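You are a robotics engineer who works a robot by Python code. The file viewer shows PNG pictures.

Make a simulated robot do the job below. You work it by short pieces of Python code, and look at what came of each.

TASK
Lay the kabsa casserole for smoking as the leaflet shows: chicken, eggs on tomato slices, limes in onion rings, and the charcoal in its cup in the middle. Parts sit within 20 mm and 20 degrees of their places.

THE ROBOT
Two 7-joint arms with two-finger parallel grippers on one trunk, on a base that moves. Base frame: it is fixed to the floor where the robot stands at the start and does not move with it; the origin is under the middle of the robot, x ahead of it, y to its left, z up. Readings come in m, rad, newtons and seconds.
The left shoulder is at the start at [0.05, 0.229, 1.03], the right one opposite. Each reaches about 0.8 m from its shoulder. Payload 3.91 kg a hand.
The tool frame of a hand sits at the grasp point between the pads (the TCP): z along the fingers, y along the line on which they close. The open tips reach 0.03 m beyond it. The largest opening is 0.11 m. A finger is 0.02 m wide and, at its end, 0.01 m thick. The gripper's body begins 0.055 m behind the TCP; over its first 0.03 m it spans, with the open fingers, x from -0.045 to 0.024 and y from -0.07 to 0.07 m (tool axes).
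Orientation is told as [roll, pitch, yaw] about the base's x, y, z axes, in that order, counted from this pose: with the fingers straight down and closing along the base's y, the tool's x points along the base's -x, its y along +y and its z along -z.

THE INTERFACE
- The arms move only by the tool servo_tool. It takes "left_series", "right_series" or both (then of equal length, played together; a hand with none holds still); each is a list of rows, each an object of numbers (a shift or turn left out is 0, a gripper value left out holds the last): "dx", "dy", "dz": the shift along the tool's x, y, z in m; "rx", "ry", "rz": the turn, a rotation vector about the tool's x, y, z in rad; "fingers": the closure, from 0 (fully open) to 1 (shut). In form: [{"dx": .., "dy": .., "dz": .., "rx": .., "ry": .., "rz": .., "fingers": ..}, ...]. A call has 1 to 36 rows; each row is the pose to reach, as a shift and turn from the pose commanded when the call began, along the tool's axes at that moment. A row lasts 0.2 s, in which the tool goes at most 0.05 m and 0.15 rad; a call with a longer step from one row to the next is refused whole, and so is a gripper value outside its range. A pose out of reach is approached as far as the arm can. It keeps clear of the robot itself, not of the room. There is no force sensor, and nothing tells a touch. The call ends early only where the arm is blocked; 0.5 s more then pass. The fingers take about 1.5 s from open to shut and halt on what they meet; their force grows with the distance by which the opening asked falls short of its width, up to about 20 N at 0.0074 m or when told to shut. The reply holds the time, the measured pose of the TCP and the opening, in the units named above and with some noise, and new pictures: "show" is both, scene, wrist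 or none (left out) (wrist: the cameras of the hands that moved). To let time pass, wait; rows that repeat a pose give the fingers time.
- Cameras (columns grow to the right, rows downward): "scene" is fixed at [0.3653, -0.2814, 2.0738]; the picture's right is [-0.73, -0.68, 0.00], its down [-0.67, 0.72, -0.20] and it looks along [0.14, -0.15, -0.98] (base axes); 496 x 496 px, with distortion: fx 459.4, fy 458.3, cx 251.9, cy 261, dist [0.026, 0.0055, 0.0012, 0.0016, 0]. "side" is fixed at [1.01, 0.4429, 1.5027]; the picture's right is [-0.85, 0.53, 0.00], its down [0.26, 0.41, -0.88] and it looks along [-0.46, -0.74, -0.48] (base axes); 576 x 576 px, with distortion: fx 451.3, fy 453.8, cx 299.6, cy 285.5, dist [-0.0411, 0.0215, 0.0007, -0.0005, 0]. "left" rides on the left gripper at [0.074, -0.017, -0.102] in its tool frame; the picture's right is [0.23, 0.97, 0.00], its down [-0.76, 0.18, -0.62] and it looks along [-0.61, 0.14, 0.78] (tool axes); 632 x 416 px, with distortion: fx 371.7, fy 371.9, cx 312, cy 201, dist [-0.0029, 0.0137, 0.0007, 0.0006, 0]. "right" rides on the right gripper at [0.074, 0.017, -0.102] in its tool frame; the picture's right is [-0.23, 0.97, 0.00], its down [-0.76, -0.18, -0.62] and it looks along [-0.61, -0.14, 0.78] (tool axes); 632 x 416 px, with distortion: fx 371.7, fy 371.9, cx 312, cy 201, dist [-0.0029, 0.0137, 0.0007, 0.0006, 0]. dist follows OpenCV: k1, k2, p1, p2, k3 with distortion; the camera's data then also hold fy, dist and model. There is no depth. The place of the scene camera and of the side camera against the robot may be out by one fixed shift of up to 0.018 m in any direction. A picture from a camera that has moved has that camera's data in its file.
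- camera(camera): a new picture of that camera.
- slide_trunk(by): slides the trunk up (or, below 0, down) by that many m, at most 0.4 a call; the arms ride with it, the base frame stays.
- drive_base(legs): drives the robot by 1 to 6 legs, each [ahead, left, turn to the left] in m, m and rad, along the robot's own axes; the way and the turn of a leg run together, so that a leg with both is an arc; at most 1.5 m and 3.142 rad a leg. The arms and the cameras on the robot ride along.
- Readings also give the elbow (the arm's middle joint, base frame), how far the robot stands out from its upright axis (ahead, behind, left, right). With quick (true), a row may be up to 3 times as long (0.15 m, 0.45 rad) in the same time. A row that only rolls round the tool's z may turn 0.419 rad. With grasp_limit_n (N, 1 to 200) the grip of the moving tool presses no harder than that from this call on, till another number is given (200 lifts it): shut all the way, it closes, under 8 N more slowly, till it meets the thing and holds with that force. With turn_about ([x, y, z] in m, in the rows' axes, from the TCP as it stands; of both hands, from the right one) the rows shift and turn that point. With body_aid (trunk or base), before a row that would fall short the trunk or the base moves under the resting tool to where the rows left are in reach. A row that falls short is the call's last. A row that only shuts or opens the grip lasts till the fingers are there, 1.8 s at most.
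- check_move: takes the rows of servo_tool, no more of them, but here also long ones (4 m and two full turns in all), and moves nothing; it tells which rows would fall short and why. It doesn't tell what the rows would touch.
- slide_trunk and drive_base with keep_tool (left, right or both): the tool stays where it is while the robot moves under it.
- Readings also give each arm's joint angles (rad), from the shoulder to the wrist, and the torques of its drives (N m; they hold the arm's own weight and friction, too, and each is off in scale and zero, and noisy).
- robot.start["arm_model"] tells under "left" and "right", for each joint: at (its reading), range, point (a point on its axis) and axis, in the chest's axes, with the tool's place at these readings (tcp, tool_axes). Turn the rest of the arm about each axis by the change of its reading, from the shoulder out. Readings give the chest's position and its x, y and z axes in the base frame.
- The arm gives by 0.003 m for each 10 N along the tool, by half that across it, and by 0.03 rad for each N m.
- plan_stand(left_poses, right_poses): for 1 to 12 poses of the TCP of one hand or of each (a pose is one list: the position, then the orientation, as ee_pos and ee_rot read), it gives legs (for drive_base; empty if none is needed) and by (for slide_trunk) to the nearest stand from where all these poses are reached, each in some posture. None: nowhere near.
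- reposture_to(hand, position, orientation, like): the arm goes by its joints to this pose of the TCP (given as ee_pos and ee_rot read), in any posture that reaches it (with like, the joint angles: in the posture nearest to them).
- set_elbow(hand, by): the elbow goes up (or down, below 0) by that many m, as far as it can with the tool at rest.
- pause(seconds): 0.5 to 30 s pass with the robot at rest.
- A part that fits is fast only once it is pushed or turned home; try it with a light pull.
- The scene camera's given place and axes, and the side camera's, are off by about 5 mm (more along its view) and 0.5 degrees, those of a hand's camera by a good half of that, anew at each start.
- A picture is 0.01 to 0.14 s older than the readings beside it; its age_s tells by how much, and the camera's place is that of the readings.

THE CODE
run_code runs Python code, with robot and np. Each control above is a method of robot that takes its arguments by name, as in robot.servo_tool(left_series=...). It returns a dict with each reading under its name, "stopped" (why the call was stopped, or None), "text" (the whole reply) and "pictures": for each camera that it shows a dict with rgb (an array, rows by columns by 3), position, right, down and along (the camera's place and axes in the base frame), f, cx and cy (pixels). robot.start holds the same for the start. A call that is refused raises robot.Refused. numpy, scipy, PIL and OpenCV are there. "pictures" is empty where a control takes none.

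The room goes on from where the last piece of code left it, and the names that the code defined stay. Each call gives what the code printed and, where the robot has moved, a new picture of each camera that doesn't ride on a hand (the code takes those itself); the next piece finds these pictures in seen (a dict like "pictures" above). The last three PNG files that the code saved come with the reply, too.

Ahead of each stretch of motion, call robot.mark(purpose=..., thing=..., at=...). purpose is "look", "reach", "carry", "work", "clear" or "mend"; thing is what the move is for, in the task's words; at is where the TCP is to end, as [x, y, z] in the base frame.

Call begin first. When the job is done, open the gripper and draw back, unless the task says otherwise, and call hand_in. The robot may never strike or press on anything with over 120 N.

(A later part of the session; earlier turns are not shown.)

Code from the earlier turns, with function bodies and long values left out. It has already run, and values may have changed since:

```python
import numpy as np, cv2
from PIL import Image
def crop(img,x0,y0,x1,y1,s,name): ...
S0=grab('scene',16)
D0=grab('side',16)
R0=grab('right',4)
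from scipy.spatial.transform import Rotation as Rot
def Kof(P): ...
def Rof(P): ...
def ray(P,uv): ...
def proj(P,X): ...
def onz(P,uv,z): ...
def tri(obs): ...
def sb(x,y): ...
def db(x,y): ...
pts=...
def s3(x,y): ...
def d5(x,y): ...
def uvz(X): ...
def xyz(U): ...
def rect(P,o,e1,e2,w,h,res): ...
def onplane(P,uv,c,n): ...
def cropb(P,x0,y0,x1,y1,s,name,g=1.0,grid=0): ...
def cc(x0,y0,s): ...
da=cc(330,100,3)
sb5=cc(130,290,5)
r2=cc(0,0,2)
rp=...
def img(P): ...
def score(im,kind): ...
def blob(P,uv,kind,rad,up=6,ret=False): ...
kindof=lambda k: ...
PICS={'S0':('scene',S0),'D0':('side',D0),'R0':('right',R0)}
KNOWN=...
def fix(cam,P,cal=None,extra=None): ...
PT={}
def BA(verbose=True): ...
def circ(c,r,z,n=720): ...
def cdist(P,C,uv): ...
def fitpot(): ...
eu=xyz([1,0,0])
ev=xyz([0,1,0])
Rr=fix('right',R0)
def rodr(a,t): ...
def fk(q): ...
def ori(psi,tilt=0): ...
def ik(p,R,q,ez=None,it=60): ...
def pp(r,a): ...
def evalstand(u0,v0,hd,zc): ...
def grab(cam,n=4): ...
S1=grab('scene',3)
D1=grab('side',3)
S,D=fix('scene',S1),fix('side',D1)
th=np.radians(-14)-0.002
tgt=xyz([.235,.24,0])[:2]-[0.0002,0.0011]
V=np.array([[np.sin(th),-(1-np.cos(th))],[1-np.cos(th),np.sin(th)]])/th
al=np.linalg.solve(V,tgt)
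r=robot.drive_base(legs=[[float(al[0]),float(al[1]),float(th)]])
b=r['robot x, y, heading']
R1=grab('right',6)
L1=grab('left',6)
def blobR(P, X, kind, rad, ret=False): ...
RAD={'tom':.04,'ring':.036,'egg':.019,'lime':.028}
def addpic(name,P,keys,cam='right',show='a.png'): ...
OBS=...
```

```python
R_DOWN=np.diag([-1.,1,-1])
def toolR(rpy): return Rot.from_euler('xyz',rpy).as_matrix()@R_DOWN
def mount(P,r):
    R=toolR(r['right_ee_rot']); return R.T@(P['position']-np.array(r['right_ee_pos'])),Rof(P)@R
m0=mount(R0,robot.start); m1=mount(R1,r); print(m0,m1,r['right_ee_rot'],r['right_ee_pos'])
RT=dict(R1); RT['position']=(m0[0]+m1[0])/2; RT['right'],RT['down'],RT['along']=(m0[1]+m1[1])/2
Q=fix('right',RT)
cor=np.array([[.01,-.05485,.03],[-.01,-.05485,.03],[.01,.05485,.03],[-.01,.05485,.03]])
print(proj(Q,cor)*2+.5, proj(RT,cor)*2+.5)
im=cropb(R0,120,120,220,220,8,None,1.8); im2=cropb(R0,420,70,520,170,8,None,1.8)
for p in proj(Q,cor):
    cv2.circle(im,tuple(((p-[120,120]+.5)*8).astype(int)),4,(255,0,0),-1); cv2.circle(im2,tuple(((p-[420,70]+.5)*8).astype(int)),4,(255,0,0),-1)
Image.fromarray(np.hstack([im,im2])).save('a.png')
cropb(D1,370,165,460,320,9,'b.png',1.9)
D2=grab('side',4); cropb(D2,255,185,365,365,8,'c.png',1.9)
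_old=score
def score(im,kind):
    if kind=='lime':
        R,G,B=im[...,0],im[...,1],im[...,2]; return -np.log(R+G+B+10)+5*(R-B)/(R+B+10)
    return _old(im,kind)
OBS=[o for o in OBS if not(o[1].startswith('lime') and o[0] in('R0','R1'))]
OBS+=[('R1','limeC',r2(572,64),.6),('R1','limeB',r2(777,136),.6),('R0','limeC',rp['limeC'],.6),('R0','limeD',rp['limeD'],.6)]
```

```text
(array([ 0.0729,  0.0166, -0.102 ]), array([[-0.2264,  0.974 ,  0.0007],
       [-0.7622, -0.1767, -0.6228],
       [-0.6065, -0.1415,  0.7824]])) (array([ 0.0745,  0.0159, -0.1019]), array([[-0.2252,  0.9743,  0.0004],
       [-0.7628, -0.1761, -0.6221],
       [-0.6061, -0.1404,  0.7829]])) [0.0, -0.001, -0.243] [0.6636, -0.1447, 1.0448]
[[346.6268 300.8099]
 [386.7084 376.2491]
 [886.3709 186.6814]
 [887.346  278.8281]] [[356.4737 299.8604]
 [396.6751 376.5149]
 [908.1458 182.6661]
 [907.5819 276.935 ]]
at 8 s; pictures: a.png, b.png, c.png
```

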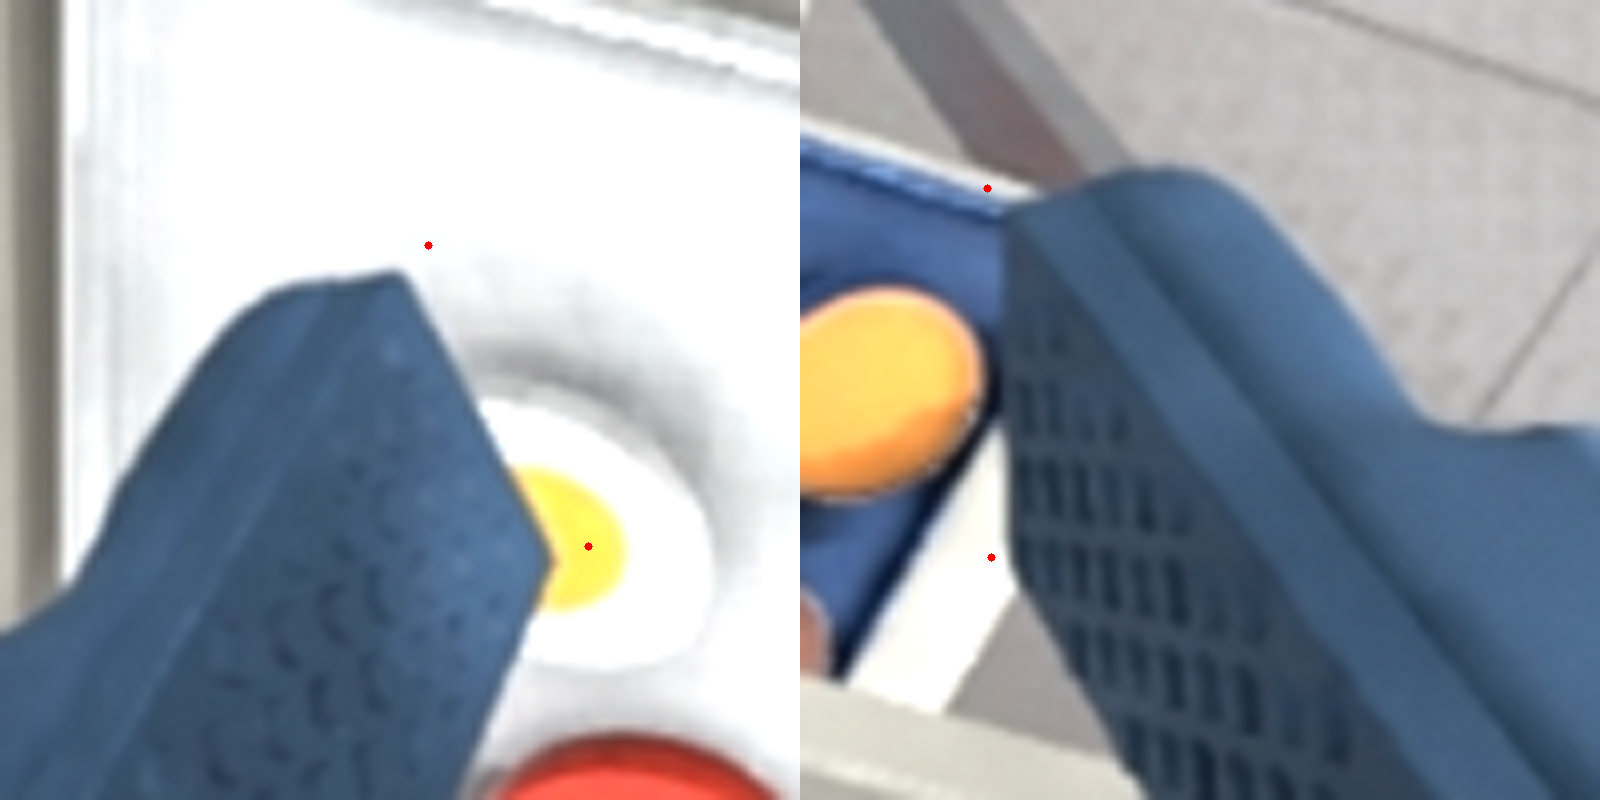

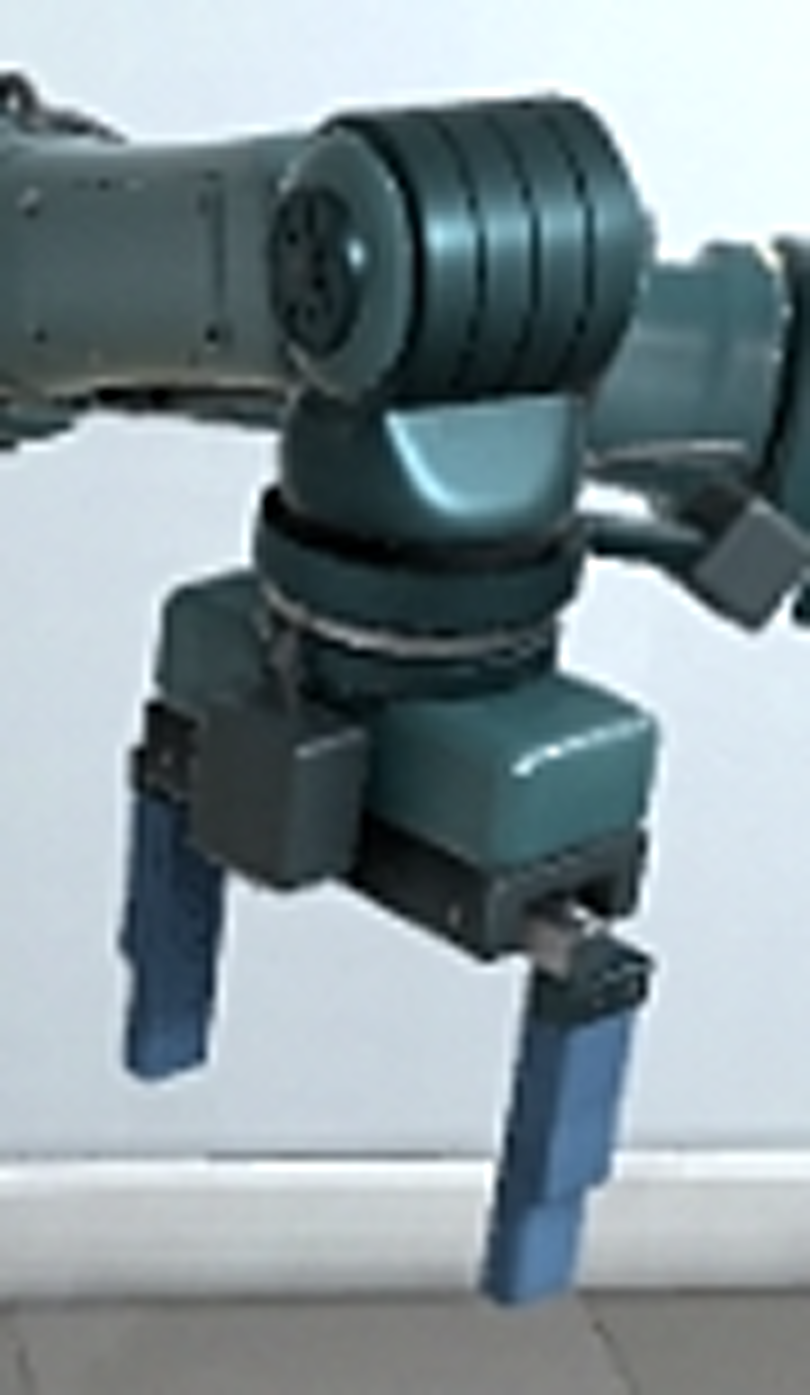

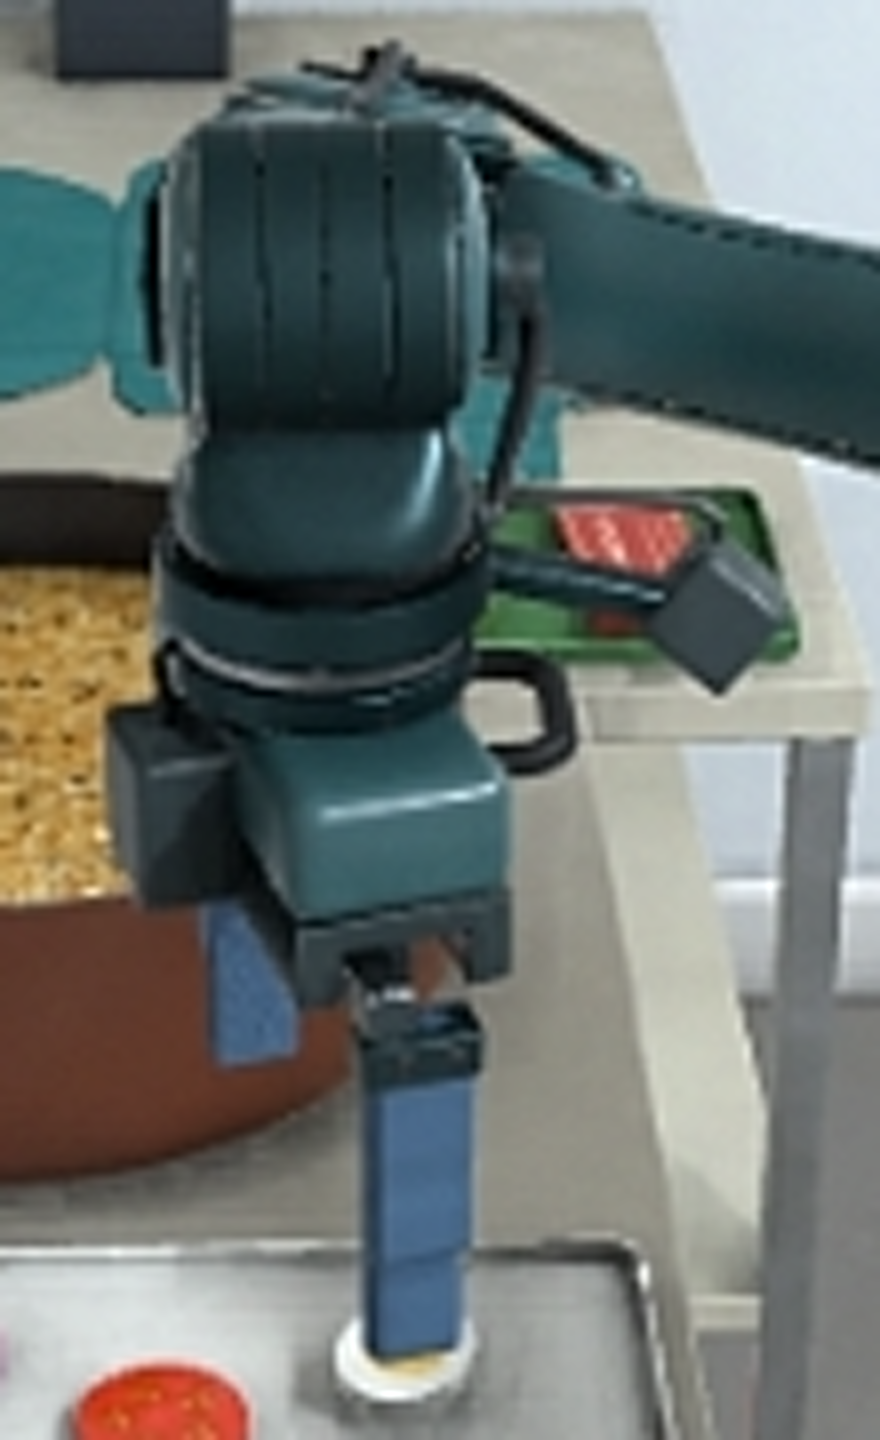

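```python
RT['position']=np.array([.0739,.0166,-.102]); RT['right'],RT['down'],RT['along']=np.array([[-0.2268,0.9739,0.0],[-0.7620,-0.1775,-0.6228],[-0.6066,-0.1413,0.7824]])
PICS['RT']=('right',RT)
KNOWN+=[('RT',c_,np.array(p_),1.) for c_,p_ in zip(cor,[(169.5,153.25),(188.9,189.9),(444.9,95.4),(446,140.75)])]
BA()
for k in PT:
    if kindof(k) or k=='cup': print(k,uvz(PT[k]))
POT=fitpot(); PC=POT[:2]
LAST=r
def meas(r=None):
    r=r or LAST; R=toolR(r['right_ee_rot']); return np.array(r['right_ee_pos']),R
def state_of(p,R,near):
    tip=uvz(p+.03*R[:,2]); y=uvz(R[:,1]); psi=np.degrees(np.arctan2(y[1],y[0]))+90; psi+=360*np.round((near-psi)/360)
    return np.r_[tip,psi,np.degrees(np.arcsin(R[2,0]))]
def pose_of(s):
    R=ori(s[3],s[4]); return xyz(s[:3])-.03*R[:,2],R
CMD=list(meas()); ST=state_of(*CMD,190); WID=.11; print(ST)
def path(W,rad,vmax=.044,wmax=.135,a0=.016,a1=.011,slow=None):
    # W: waypoints [u,v,z,psi,tilt]; corners are rounded by rad (m); eased at both ends
    W=[np.array(w,float) for w in W]; pts_=[W[0]]
    for i in range(1,len(W)-1):
        a,b,c=W[i-1],W[i],W[i+1]; rr=rad[i-1] if np.ndim(rad) else rad
        la,lc=np.linalg.norm((b-a)[:3])+1e-6,np.linalg.norm((c-b)[:3])+1e-6
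        p=b+(a-b)*min(rr/la,.5 if i>1 else .85); q=b+(c-b)*min(rr/lc,.5 if i<len(W)-2 else .85)
        pts_+=list(np.linspace(pts_[-1],p,25)[1:])+[(1-t)**2*p+2*t*(1-t)*b+t*t*q for t in np.linspace(0,1,25)[1:]]
    pts_+=list(np.linspace(pts_[-1],W[-1],40)[1:]); A=np.array(pts_)
    tcp=np.array([pose_of(s)[0] for s in A]); d=np.diff(A,axis=0)
    ds=np.maximum(np.linalg.norm(np.diff(tcp,axis=0),axis=1),np.radians(np.hypot(d[:,3],d[:,4]))*vmax/wmax)+1e-9
    s=np.r_[0,np.cumsum(ds)]; sg=np.linspace(0,s[-1],1500); sm=(sg[1:]+sg[:-1])/2
    v=np.minimum(vmax,np.minimum(np.sqrt(2*a0*sm),np.sqrt(2*a1*(s[-1]-sm))))
    t=np.r_[0,np.cumsum(np.diff(sg)/v)]; n=int(np.ceil(t[-1])); si=np.interp(np.arange(1,n+1)*t[-1]/n,t,sg)
    return np.array([np.interp(si,s,A[:,j]) for j in range(5)]).T
clo=lambda w: float(np.clip(1-w/.11,0,1))
def rows_of(SS,ws):
    out=[]
    for s,w in zip(SS,ws):
        p,R=pose_of(s); d=CMD[1].T@(p-CMD[0]); rv=Rot.from_matrix(CMD[1].T@R).as_rotvec()
        o=dict(zip(['dx','dy','dz','rx','ry','rz'],map(float,np.r_[d,rv])))
        if w is not None:o['fingers']=clo(w)
        out.append(o)
    return out
LOG=[]
def run(SS,ws,**kw):
    global LAST,ST,CMD,WID
    rows=rows_of(SS,ws); r=robot.servo_tool(right_series=rows,**kw); LAST=r
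    ST=np.array(SS[-1]); CMD=list(pose_of(ST)); WID=next((w for w in ws[::-1] if w is not None),WID)
    p,R=meas(); e=uvz(p-CMD[0]); er=uvz(Rot.from_matrix(R@CMD[1].T).as_rotvec()); LOG.append((ST,e,er))
    print(f"t {r['clock']} n {len(rows)} tip {state_of(p,R,ST[3]).round(4)} err mm {(e*1000).round(1)} mrad {(er*1000).round(0)} w {r['right_width']} elbow {uvz(r['right_elbow']).round(3)} q {r['right_joint angles']} chest z {r['chest position'][2]}")
    if r['stopped']: print('STOPPED',r['text']); raise RuntimeError('stopped')
    return r
cup=uvz(PT['cup'])
SS=path([ST,[cup[0],cup[1],.90,60,0],[cup[0],cup[1],.845,60,0]],.04); print(len(SS))
print(robot.check_move(right_series=rows_of(SS,[None]*len(SS)))['text'])
```

```text
scene [ 0.0003 -0.001  -0.0009  0.0041 -0.0042  0.0005]
side [-0.      0.0012  0.0033  0.0059  0.0039 -0.0001]
right [ 0.0025 -0.001   0.0002 -0.0002 -0.0034  0.0014]
left [-0. -0.  0.  0. -0. -0.]
shift [ 0.0019 -0.0069 -0.0065]
S0 30 rms 0.25 max 0.94
S0k 1 rms 1.77 max 2.14
D0 30 rms 0.25 max 1.17
D0k 3 rms 0.39 max 0.76
R0 7 rms 0.22 max 0.75
R1 9 rms 0.14 max 0.3
RTk 4 rms 0.75 max 1.18
coal [0.7735 0.1942 0.7966]
cup [0.6027 0.3545 0.81  ]
eggA [0.7206 0.196  0.803 ]
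eggB [0.6534 0.1005 0.8032]
eggC [ 0.6203 -0.004   0.8034]
eggic [ 0.8605 -0.2662  1.3307]
limeA [0.7788 0.4004 0.7996]
limeB [0.6818 0.2875 0.7992]
limeC [0.6563 0.1915 0.7992]
limeD [0.5863 0.0824 0.7992]
ringA [0.7517 0.2799 0.789 ]
ringB [0.5995 0.179  0.789 ]
ringC [0.7742 0.1012 0.7887]
ringD [ 0.7704 -0.0194  0.7888]
tomA [0.7116 0.3655 0.7888]
tomB [0.6083 0.2602 0.7892]
tomC [0.6955 0.017  0.789 ]
tomD [ 0.8756 -0.0018  0.7893]
tomic [ 0.859  -0.164   1.3323]
eggD [ 0.9496 -0.0072  0.806 ]
[ 0.7618 -0.279   0.1707  0.8993  0.8567  0.7948] 1.546870121087277
[  0.6452   0.2121   1.0148 196.5771  -0.0573]
22
every row is in reach
at 8 s; pictures: scene, side
```

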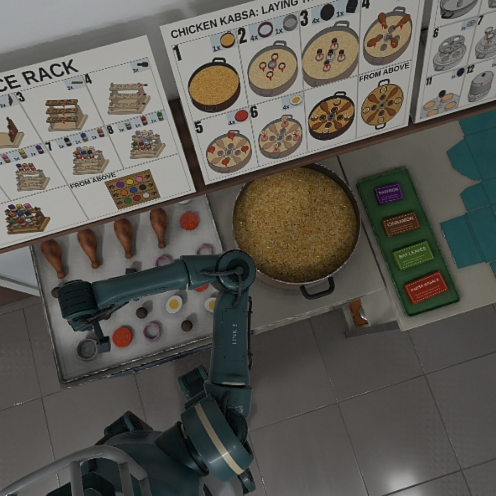

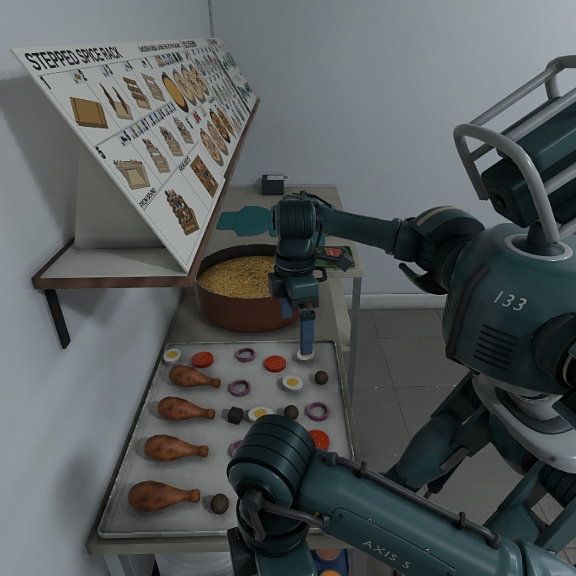

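```python
def tcp_at(s): return [round(float(x),4) for x in pose_of(np.array(s,float))[0]]
SS=path([ST,[cup[0],cup[1],.885,85,0],[cup[0],cup[1],.84,85,0]],.04); n=len(SS)
tt=np.clip(np.arange(1,n+1)/12,0,1); tt=tt*tt*(3-2*tt)
Lrows=[dict(dx=float(.19*t),dy=float(.05*t),dz=float(.03*t)) for t in tt]
ws=list(np.interp(np.arange(n),[0,n*.3,n*.7],[.11,.11,.076]))
ck=robot.check_move(right_series=rows_of(SS,ws),left_series=Lrows)['text']; print(ck)
assert 'every row' in ck
robot.mark(purpose='reach',thing='charcoal cup',at=tcp_at([cup[0],cup[1],.792,85,0]))
r=run(SS,ws,left_series=Lrows,grasp_limit_n=8)
print(r['text'])
R2=grab('right',4); cropb(R2,0,0,632,416,2,'b.png',1.2)
```

```text
every row is in reach
t 12.5 n 19 tip [ 0.6024  0.356   0.8408 85.0789 -0.2292] err mm [-0.1  1.6  0.8] mrad [-4.  3.  1.] w 0.0756 elbow [0.655 0.062 1.11 ] q [1.6, 0.244, -1.738, 1.759, -1.569, 1.41, 0.319] chest z 1.1035
clock: 12.5
left_ee_pos: [0.7235, 0.2964, 0.9632]
left_ee_rot: [-0.001, 0.0, -0.241]
left_width: 0.1097
left_joint angles: [1.395, 1.306, -1.197, 2.215, 1.658, -1.761, 0.911]
left_joint torques: [8.41, 1.83, 6.04, -0.62, 0.09, -0.09, 0.02]
left_elbow: [0.5892, 0.5573, 1.0927]
right_ee_pos: [0.6999, 0.001, 0.8708]
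right_ee_rot: [-0.003, -0.004, -2.189]
right_width: 0.0756
right_joint angles: [1.6, 0.244, -1.738, 1.759, -1.569, 1.41, 0.319]
right_joint torques: [12.46, -1.18, 6.98, -1.54, -0.09, 0.05, -0.2]
right_elbow: [0.5956, -0.2793, 1.1103]
left joints allow a turn about the tool's z of: [3.84, -2.094]
right joints allow a turn about the tool's z of: [2.618, -3.316]
trunk travel left (down, up): [-0.322, 0.181]
robot x, y, heading: [0.3165, 0.0845, -0.242]
stands out: [0.46, 0.295, 0.589, 0.339]
chest position: [0.3174, 0.0844, 1.1035]
chest axes: [[0.971, -0.2389, 0.0], [0.2389, 0.971, 0.0], [0.0, 0.0, 1.0]]
at 13 s; pictures: scene, side, b.png
```

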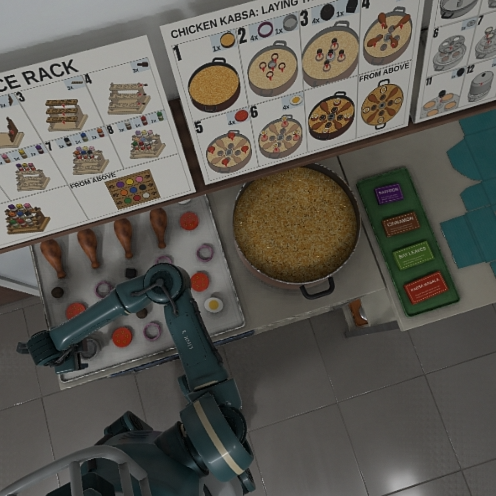

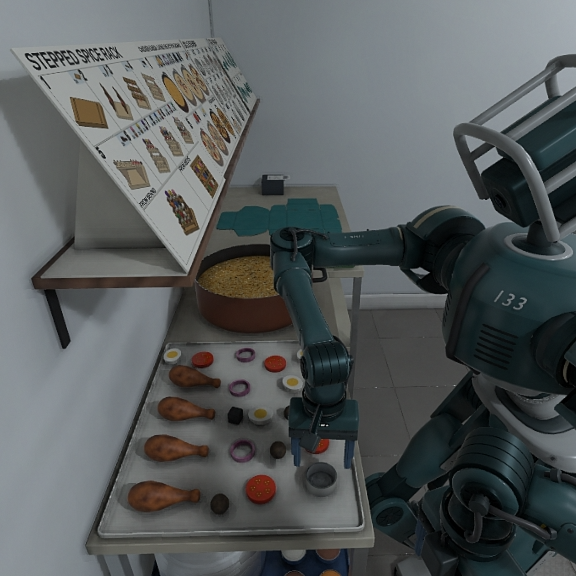

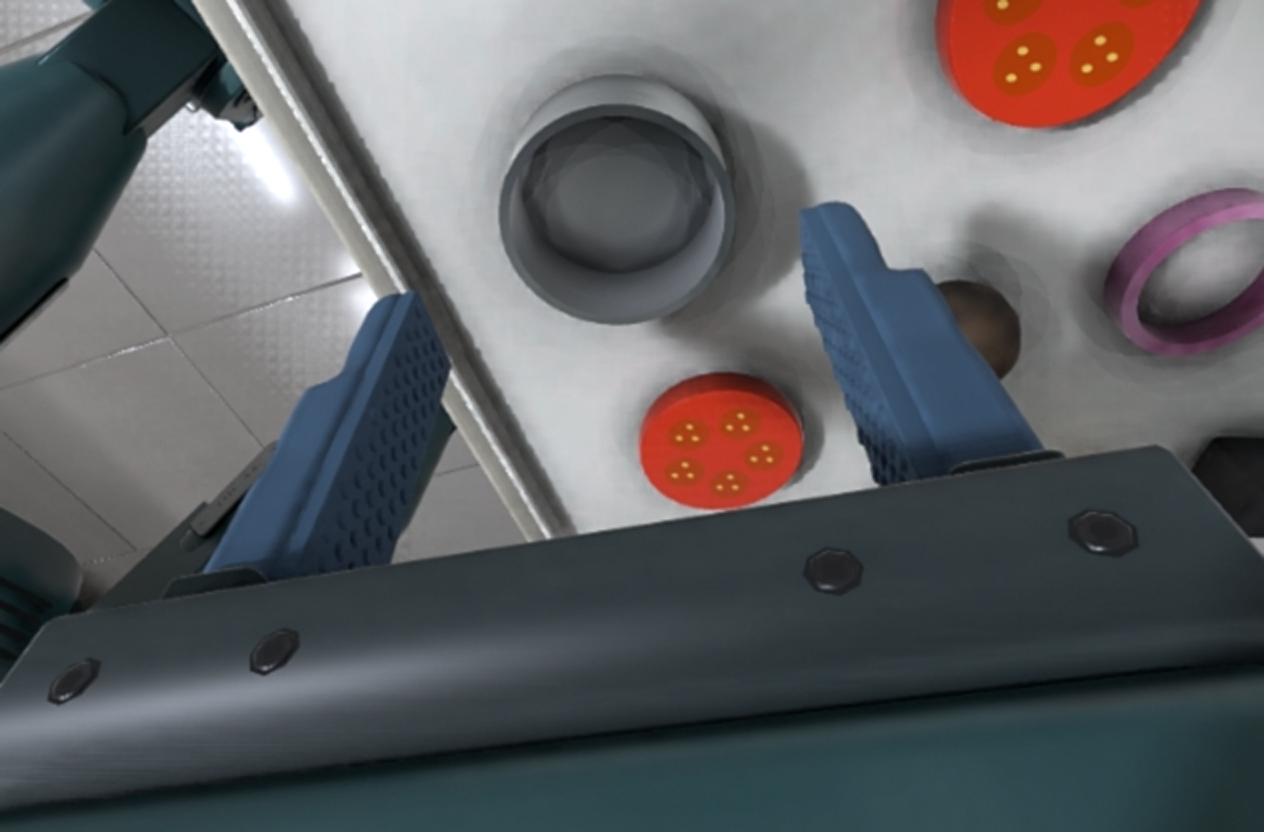

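```python
addpic('R2',R2,['tomB'],show=None)
Q=fix('right',R2)
rimC=[r2(*p) for p in[(499,215),(510,170),(545,127),(615,104),(685,125),(722,165),(735,215),(715,275),(665,315),(615,323),(560,310),(515,265)]]
X=uvz(onz(Q,rimC,PT['cup'][2]))
def fitc(X):
    A=np.c_[2*X[:,:2],np.ones(len(X))]; s=np.linalg.lstsq(A,(X[:,:2]**2).sum(1),rcond=None)[0]; return s[:2],np.sqrt(s[2]+s[:2]@s[:2])
c_,rad_=fitc(X); print(c_,rad_)
OBS.append(('R2','cup',proj(Q,xyz([*c_,PT['cup'][2]]))[0],.7))
BA(); Q=fix('right',R2)
for k in ['cup','tomB','tomA','ringA','ringB','ringC','ringD','eggA','limeB']: print(k,uvz(PT[k]))
# tomato's height: top face (seeds) against the silhouette; cup's floor and foot
seeds=[r2(*p) for p in[(688,433),(738,423),(763,455),(728,485),(684,471)]]
for z in(.792,.794,.796): print(z,uvz(onz(Q,seeds,z)).mean(0))
cz=uvz(PT['cup'])
for z in(.782,.784,.786,.788): print(z,proj(Q,circ(cz,.026,z))[:,1].min()*2+.5, proj(Q,circ(cz,.0235,z))[:,1].max()*2+.5)
X=uvz(onz(Q,rimC,PT['cup'][2])); print(fitc(X))
print('inner',fitc(uvz(onz(Q,[r2(*p) for p in[(510,215),(615,116),(724,215),(615,312),(555,295),(690,142)]],PT['cup'][2]))))
```

```text
tomB off mm [-0.2 -0.4] size [ 0.0537  0.0604 94.1205]
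[0.6038 0.3548] 0.02740281702977168
scene [ 0.0003 -0.001  -0.0009  0.0042 -0.0043  0.0004]
side [-0.0001  0.0012  0.0035  0.0056  0.0037 -0.0001]
right [ 0.0025 -0.001   0.0002 -0.0004 -0.0034  0.0016]
left [ 0. -0. -0. -0. -0. -0.]
shift [ 0.0021 -0.0069 -0.0068]
S0 30 rms 0.25 max 0.94
S0k 1 rms 1.79 max 2.16
D0 30 rms 0.26 max 1.17
D0k 3 rms 0.38 max 0.73
R0 7 rms 0.22 max 0.75
R1 9 rms 0.14 max 0.31
RTk 4 rms 0.75 max 1.19
R2 2 rms 0.07 max 0.09
cup [0.6036 0.3545 0.8094]
tomB [0.6082 0.2601 0.7894]
tomA [0.7115 0.3654 0.7889]
ringA [0.7516 0.2798 0.7891]
ringB [0.5995 0.1789 0.7891]
ringC [0.774  0.1012 0.7888]
ringD [ 0.7702 -0.0194  0.789 ]
eggA [0.7205 0.1959 0.8031]
limeB [0.6818 0.2874 0.7993]
0.792 [0.6078 0.2593 0.792 ]
0.794 [0.608  0.2612 0.794 ]
0.796 [0.6082 0.263  0.796 ]
0.782 75.14176759566539 259.13695840429403
0.784 77.50690403461675 262.52139865968195
0.786 79.91365942444236 265.9566921201221
0.788 82.36314565343628 269.4439944351474
(array([0.6037, 0.3545]), np.float64(0.027502189614939637))
inner (array([0.6037, 0.355 ]), np.float64(0.0248470308345248))
at 13 s; pictures: none, as the robot has not moved
```

```python
ZT=.7845
cup=uvz(PT['cup'])
SS=path([ST,[cup[0],cup[1]-.001,ZT+.006,85,0]],.01); SS=np.vstack([SS,SS[-1]])
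r=run(SS,[WID]*(len(SS)-1)+[0.],grasp_limit_n=8)
R3=grab('right',2); cropb(R3,0,0,632,416,2,'b.png',1.2)
```

```text
t 15.2 n 5 tip [ 0.6029  0.3534  0.7896 85.1939 -0.2292] err mm [-0.7  0.  -0.9] mrad [-4.  1.  3.] w 0.0556 elbow [0.648 0.066 1.083] q [1.515, 0.236, -1.805, 1.728, -1.662, 1.337, 0.316] chest z 1.1035
at 15 s; pictures: scene, side, b.png
```

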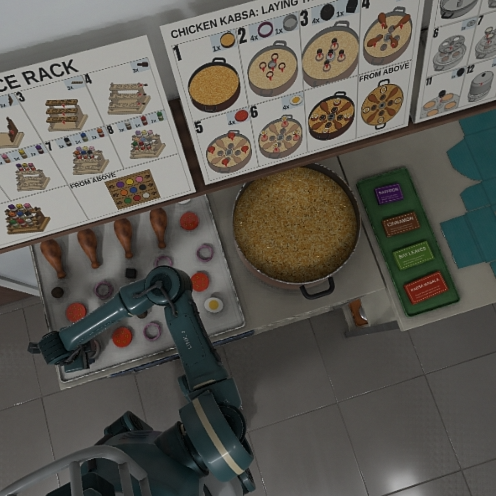

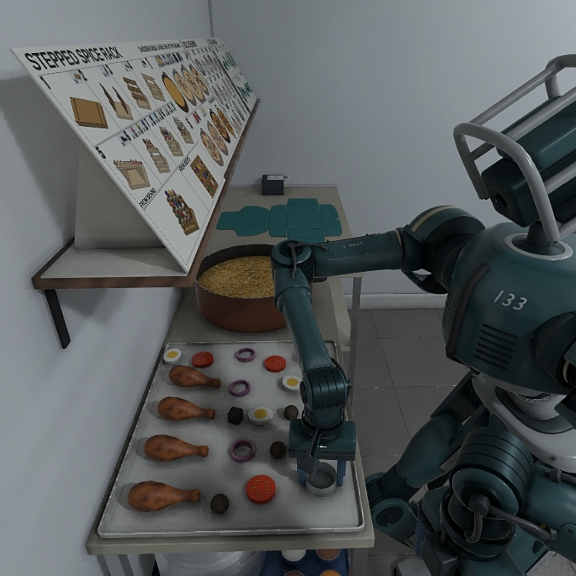

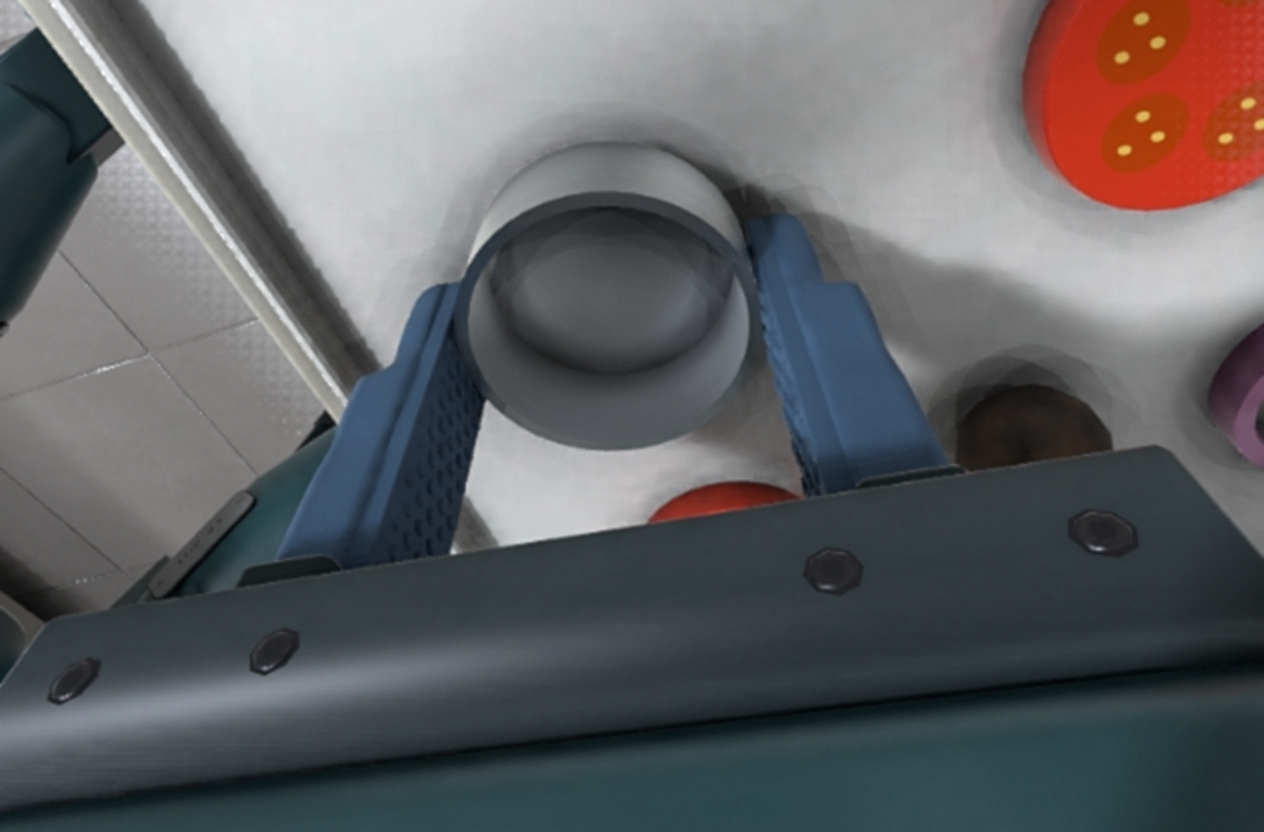

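```python
def rimgap(SS,rad=.045,hang=.006):
    # least height of the load over the rim while it is above the rim
    A=np.vstack([ST,SS]); A=np.vstack([np.linspace(a,b,8) for a,b in zip(A[:-1],A[1:])]); d=np.abs(np.hypot(*(A[:,:2]-PC).T)-POT[2])
    m=d<rad; return round(float((A[m,2]-hang-POT[3]).min()),4) if m.any() else None
def shelfgap(SS):
    g=[]
    for s in SS:
        p,R=pose_of(s); w=uvz(p-.19*R[:,2]); g.append(np.hypot(max(.775-w[0],0),max(1.204-w[2],0))-.034)
    return round(min(g),4)
def go(SS,ws,purpose,thing,at=None,**kw):
    assert shelfgap(SS)>.012,shelfgap(SS)
    ck=robot.check_move(right_series=rows_of(SS,ws))['text']
    assert 'every row' in ck,ck
    if purpose: robot.mark(purpose=purpose,thing=thing,at=tcp_at(SS[-1] if at is None else at))
    return run(SS,ws,**kw)
ZC=.93
SS=path([ST,[ST[0],ST[1],.85,85,0],[.68,-.02,ZC,70,0],[*PC,ZC,55,0],[*PC,.892,55,0]],[.04,.08,.035]); print(len(SS),rimgap(SS),shelfgap(SS))
r=go(SS,[None]*len(SS),'carry','charcoal cup',at=[*PC,.863,55,0])
R4=grab('right',4); cropb(R4,0,0,632,416,2,'b.png',1.2)
```

```text
20 0.024 0.0245
t 19.6 n 20 tip [ 0.7628 -0.2802  0.8919 54.9993 -0.    ] err mm [ 1.1 -1.3 -0.1] mrad [ 2.  3. -0.] w 0.0556 elbow [ 0.463 -0.258  1.106] q [1.602, 1.529, -1.576, 1.229, -1.576, 1.597, -0.97] chest z 1.1037
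at 20 s; pictures: scene, side, b.png
```

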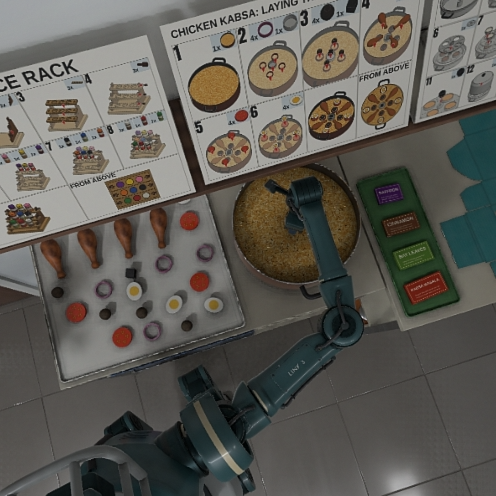

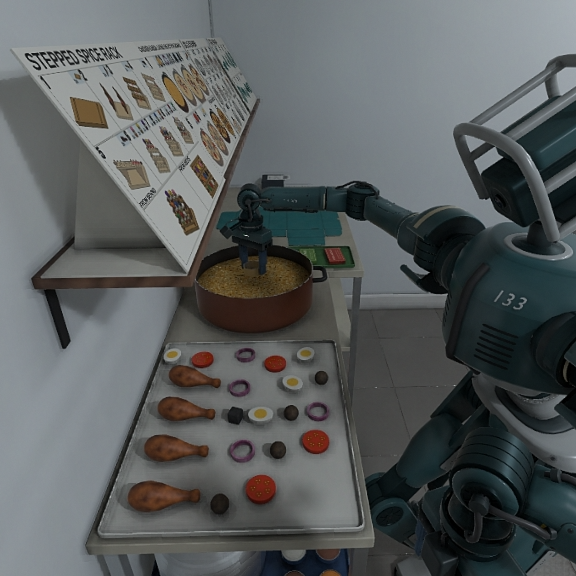

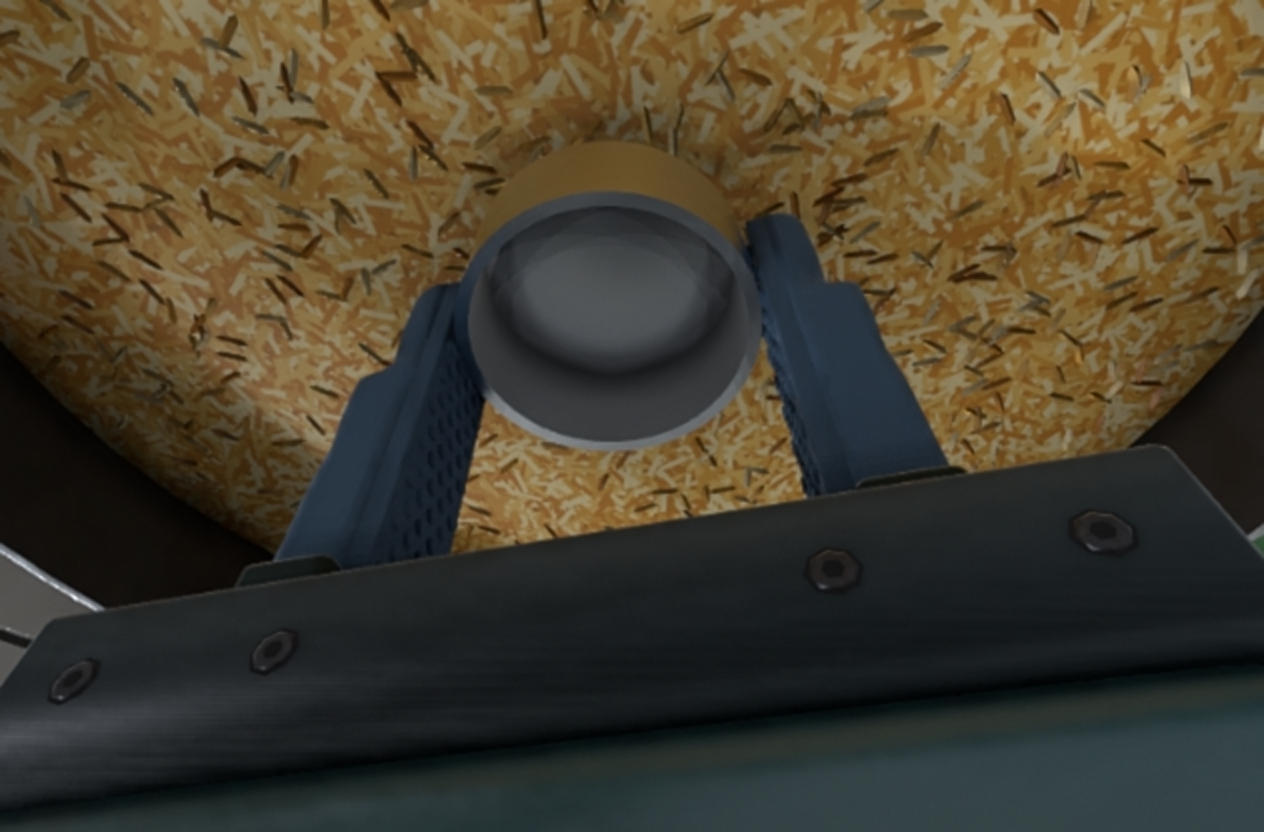

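```python
Q=fix('right',R4); S=fix('scene',S0); D=fix('side',D0)
def hp(im,s1,s2):
    g=np.log(im.astype(np.float32).sum(2)+10); return cv2.GaussianBlur(g,(0,0),s1)-cv2.GaussianBlur(g,(0,0),s2)
def sweep(A,B,c,w=.05,zs=np.arange(.848,.872,.001),s1=2.4):
    out=[]
    for z in zs:
        a=hp(rect(A,xyz([*c,z]),-ev,-eu,w+.012,w+.012,.0005),s1,10); b=hp(rect(B,xyz([*c,z]),-ev,-eu,w+.012,w+.012,.0005),1,10)
        m=cv2.matchTemplate(b,a[12:-12,12:-12],cv2.TM_CCOEFF_NORMED); j=np.unravel_index(m.argmax(),m.shape)
        out.append((z,m[12,12],m.max(),(j[1]-12)*.5,(j[0]-12)*.5))
    return np.array(out)
for px in [(100,60),(200,50),(316,40),(450,50),(540,70),(520,140),(110,130)]:
    c=uvz(onz(Q,px,.857)[0])[:2]; o=sweep(Q,S,c,.04); i=o[:,1].argmax(); j=o[:,2].argmax(); print(c-PC,'best z',o[i,:2],'free',o[j])
for c in [(0,0),(.06,0),(-.06,0),(0,-.06),(0,.04),(0,-.11),(.08,-.06),(-.08,-.06)]:
    o=sweep(S,D,PC+c,.07,s1=3); i=o[:,1].argmax(); j=o[:,2].argmax(); print('SD',c,'best z',o[i,:2],'free',o[j])
edge=[r2(*p) for p in[(5,347),(60,403),(130,465),(200,517),(262,555),(1140,441),(1200,385),(1258,318)]]
for z in(.853,.857,.861):
    X=uvz(onz(Q,edge,z)); print(z,np.hypot(*(X[:,:2]-PC).T))
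X=uvz(onz(Q,[r2(3,548),r2(100,607),r2(1258,527)],POT[3]));print(np.hypot(*(X[:,:2]-PC).T))
```

```text
[-0.0421  0.0801] best z [0.872  0.0958] free [ 0.85   -0.1258  0.3069 -1.5    -5.5   ]
[-0.009   0.0498] best z [0.855  0.1716] free [ 0.866  -0.1945  0.2404 -4.5     6.    ]
[0.0277 0.0153] best z [0.872  0.0167] free [ 0.867  -0.0473  0.1605 -4.      6.    ]
[ 0.0635 -0.0304] best z [0.869 0.089] free [ 0.865   0.0553  0.2437 -2.5     1.    ]
[ 0.0852 -0.0674] best z [0.865 0.442] free [ 0.859   0.0722  0.5632 -3.5     0.5   ]
[ 0.0613 -0.0936] best z [0.862  0.6166] free [ 0.859   0.3565  0.781  -3.      0.5   ]
[-0.0723  0.0626] best z [0.856  0.2644] free [ 0.86   -0.1957  0.7898 -4.5     3.5   ]
SD (0, 0) best z [0.858  0.5242] free [ 0.86    0.4028  0.5431 -2.5    -0.5   ]
SD (0.06, 0) best z [0.859  0.5994] free [ 0.859   0.5994  0.6101  0.     -0.5   ]
SD (-0.06, 0) best z [0.858  0.5298] free [0.856  0.1967 0.5529 4.     0.    ]
SD (0, -0.06) best z [0.859  0.5359] free [ 0.862   0.1627  0.5579 -5.5    -1.    ]
SD (0, 0.04) best z [0.859  0.5787] free [0.856  0.1445 0.5871 4.5    0.    ]
SD (0, -0.11) best z [0.859  0.4973] free [ 0.859   0.4973  0.5092  0.     -0.5   ]
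SD (0.08, -0.06) best z [0.859  0.5409] free [ 0.861   0.2955  0.5603 -3.5    -0.5   ]
SD (-0.08, -0.06) best z [0.859  0.5519] free [0.855  0.0994 0.5682 6.     0.5   ]
0.853 [0.1702 0.1706 0.1721 0.1743 0.1765 0.1786 0.1782 0.1772]
0.857 [0.1656 0.1659 0.167  0.169  0.1709 0.1738 0.1736 0.1728]
0.861 [0.1611 0.1611 0.162  0.1637 0.1654 0.1691 0.1691 0.1685]
[0.1661 0.1665 0.1714]
at 20 s; pictures: none, as the robot has not moved
```

```python
def shift(A,B,c,z,w=.045,s1=2.4,s2=1.,m_=18):
    e=m_*.001; a=hp(rect(A,xyz([*c,z]),-ev,-eu,w+e,w+e,.0005),s1,10); b=hp(rect(B,xyz([*c,z]),-ev,-eu,w+e,w+e,.0005),s2,10)
    m=cv2.matchTemplate(b,a[m_:-m_,m_:-m_],cv2.TM_CCOEFF_NORMED); i,j=np.unravel_index(m.argmax(),m.shape)
    if min(i,j)==0 or max(i,j)>=m.shape[0]-1: return None,0
    f=lambda l,c_,r_:(l-r_)/(2*(l-2*c_+r_))
    dx=j+f(*m[i,j-1:j+2])-m_; dy=i+f(*m[i-1:i+2,j])-m_
    return np.array([c[0]-dy*.0005,c[1]-dx*.0005,z]),m.max()
def addrice(name,P,pxs,z=.8585,w=.035):
    PICS[name]=('right',P); Q=fix('right',P); S=fix('scene',S0); D=fix('side',D0)
    for n_,px in enumerate(pxs):
        c=uvz(onz(Q,px,z)[0])[:2]; X,sc=shift(Q,S,c,z,w)
        if sc<.55: print(px,'no match',sc); continue
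        k=f'rice{name}{n_}'; OBS.extend([(name,k,np.array(px,float),.8),('S0',k,proj(S,xyz(X))[0],.25)])
        X2,sc2=shift(S,D,X[:2],z,.06,3,1.,10)
        if sc2>.45 and np.hypot(*(X[:2]-PC))<.135 and X[1]-PC[1]<.06: OBS.append(('D0',k,proj(D,xyz(X2))[0],.3))
        print(px,(c-PC).round(3),((X[:2]-c)*1000).round(1),round(sc,2),None if X2 is None else ((X2-X)*1000).round(1),round(sc2,2))
addrice('R4',R4,[(110,130),(130,80),(170,70),(160,110),(90,120),(520,140),(480,70),(530,80),(430,55),(500,110),(550,130),(310,245)])
BA()
print(np.array([uvz(PT[k]) for k in PT if k.startswith('rice')]))
POT=fitpot(); PC=POT[:2]; Q=fix('right',R4)
for z in(.855,.857,.859):
    X=uvz(onz(Q,edge,z)); print(z,np.hypot(*(X[:,:2]-PC).T))
X=uvz(onz(Q,[r2(3,548),r2(100,607),r2(1258,527)],POT[3]));print(np.hypot(*(X[:,:2]-PC).T))
for k in PT:
    if kindof(k): print(k,uvz(PT[k]))
```

```text
(110, 130) [-0.071  0.062] [-2.1  4. ] 0.77 [0.4 0.1 0. ] 0.38
(130, 80) [-0.041  0.066] [-1.6  3.7] 0.72 [ 0.5 -0.4  0. ] 0.46
(170, 70) [-0.025  0.055] [-1.5  3.9] 0.61 [ 0.1 -0.6  0. ] 0.56
(160, 110) [-0.045  0.049] [-1.7  4. ] 0.77 [0.4 0.2 0. ] 0.51
(90, 120) [-0.072  0.072] [-2.1  4.3] 0.78 [ 0.4 -0.3  0. ] 0.32
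(520, 140) [ 0.061 -0.092] [-0.1  3.2] 0.75 [ 0.3 -0.5  0. ] 0.57
(480, 70) [ 0.067 -0.047] [-0.3  4. ] 0.65 [ 0.4 -1.   0. ] 0.63
(530, 80) [ 0.08  -0.067] [-0.4  3.5] 0.79 [ 0.5 -0.6  0. ] 0.52
(430, 55) no match 0.36392164
(500, 110) [ 0.063 -0.07 ] [-0.3  3.5] 0.81 [ 0.6 -0.5  0. ] 0.58
(550, 130) [ 0.074 -0.098] [-0.3  3.3] 0.74 [ 0.3 -0.3  0. ] 0.57
(310, 245) no match 0.53617996
scene [ 0.0013 -0.0005 -0.0043  0.0041 -0.0052 -0.0003]
side [-0.001   0.002   0.002   0.0058  0.0024  0.0004]
right [ 0.0024 -0.001   0.0001 -0.0021 -0.002   0.0021]
left [ 0.  0.  0. -0.  0. -0.]
shift [ 0.0022 -0.0074 -0.0055]
S0 40 rms 0.23 max 0.89
S0k 1 rms 1.65 max 2.18
D0 37 rms 0.24 max 1.07
D0k 3 rms 0.44 max 1.01
R0 7 rms 0.27 max 0.91
R1 9 rms 0.15 max 0.37
RTk 4 rms 0.78 max 1.35
R2 2 rms 0.08 max 0.11
R4 10 rms 0.1 max 0.24
[[ 0.6887 -0.2155  0.856 ]
 [ 0.7196 -0.2118  0.8563]
 [ 0.836  -0.3776  0.8568]
 [ 0.736  -0.2231  0.8566]
 [ 0.7155 -0.2289  0.8564]
 [ 0.6874 -0.206   0.856 ]
 [ 0.8233 -0.3718  0.8569]
 [ 0.8292 -0.3254  0.8575]
 [ 0.8418 -0.3465  0.857 ]
 [ 0.8251 -0.3496  0.857 ]]
[ 0.7617 -0.2822  0.1714  0.898   0.8551  0.7932] 1.4874306089876945
0.855 [0.1701 0.1701 0.1708 0.1722 0.1737 0.1723 0.1722 0.1716]
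0.857 [0.1679 0.1677 0.1683 0.1695 0.1709 0.17   0.17   0.1695]
0.859 [0.1656 0.1653 0.1658 0.1669 0.1682 0.1676 0.1677 0.1673]
[0.1698 0.1696 0.1696]
coal [0.7737 0.1931 0.7952]
eggA [0.7207 0.195  0.8017]
eggB [0.6532 0.0992 0.802 ]
eggC [ 0.6198 -0.0058  0.8021]
eggic [ 0.8614 -0.2692  1.3309]
limeA [0.7793 0.4    0.7984]
limeB [0.6818 0.2868 0.7979]
limeC [0.6562 0.1905 0.7979]
limeD [0.5859 0.0812 0.7982]
ringA [0.7519 0.2792 0.7876]
ringB [0.5992 0.178  0.7878]
ringC [0.7744 0.0998 0.7872]
ringD [ 0.7706 -0.0214  0.7874]
tomA [0.7119 0.365  0.7875]
tomB [0.608  0.2594 0.7879]
tomC [0.6954 0.0154 0.7878]
tomD [ 0.8761 -0.0038  0.7876]
tomic [ 0.8599 -0.1665  1.3325]
eggD [ 0.9496 -0.0072  0.806 ]
at 20 s; pictures: none, as the robot has not moved
```

```python
ZT=.7835; ZR=.856
SS=path([ST,[PC[0]-.0007,PC[1]+.001,.8625,55,0]],.01,a1=.007)
r=run(SS,[None]*len(SS)); R5=grab('right',3)
SS=path([ST,[ST[0],ST[1],.905,55,0]],.01); SS=np.vstack([ST,SS])
r=go(SS,[.068]*len(SS),'clear','charcoal cup')
R6=grab('right',3)
Image.fromarray(np.vstack([R5['rgb'],R6['rgb']])).resize((948,1248)).save('b.png')
```

```text
t 20.6 n 4 tip [ 0.7622 -0.2826  0.864  55.1143  0.1146] err mm [ 1.2 -1.5  1.5] mrad [4. 2. 2.] w 0.0556 elbow [ 0.464 -0.258  1.102] q [1.543, 1.529, -1.607, 1.222, -1.546, 1.511, -0.981] chest z 1.1037
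t 22.7 n 5 tip [ 0.7619 -0.2808  0.9061 55.1138  0.    ] err mm [0.9 0.4 1.1] mrad [2. 3. 2.] w 0.0682 elbow [ 0.466 -0.257  1.104] q [1.602, 1.525, -1.529, 1.216, -1.592, 1.641, -0.981] chest z 1.1037
at 23 s; pictures: scene, side, b.png
```

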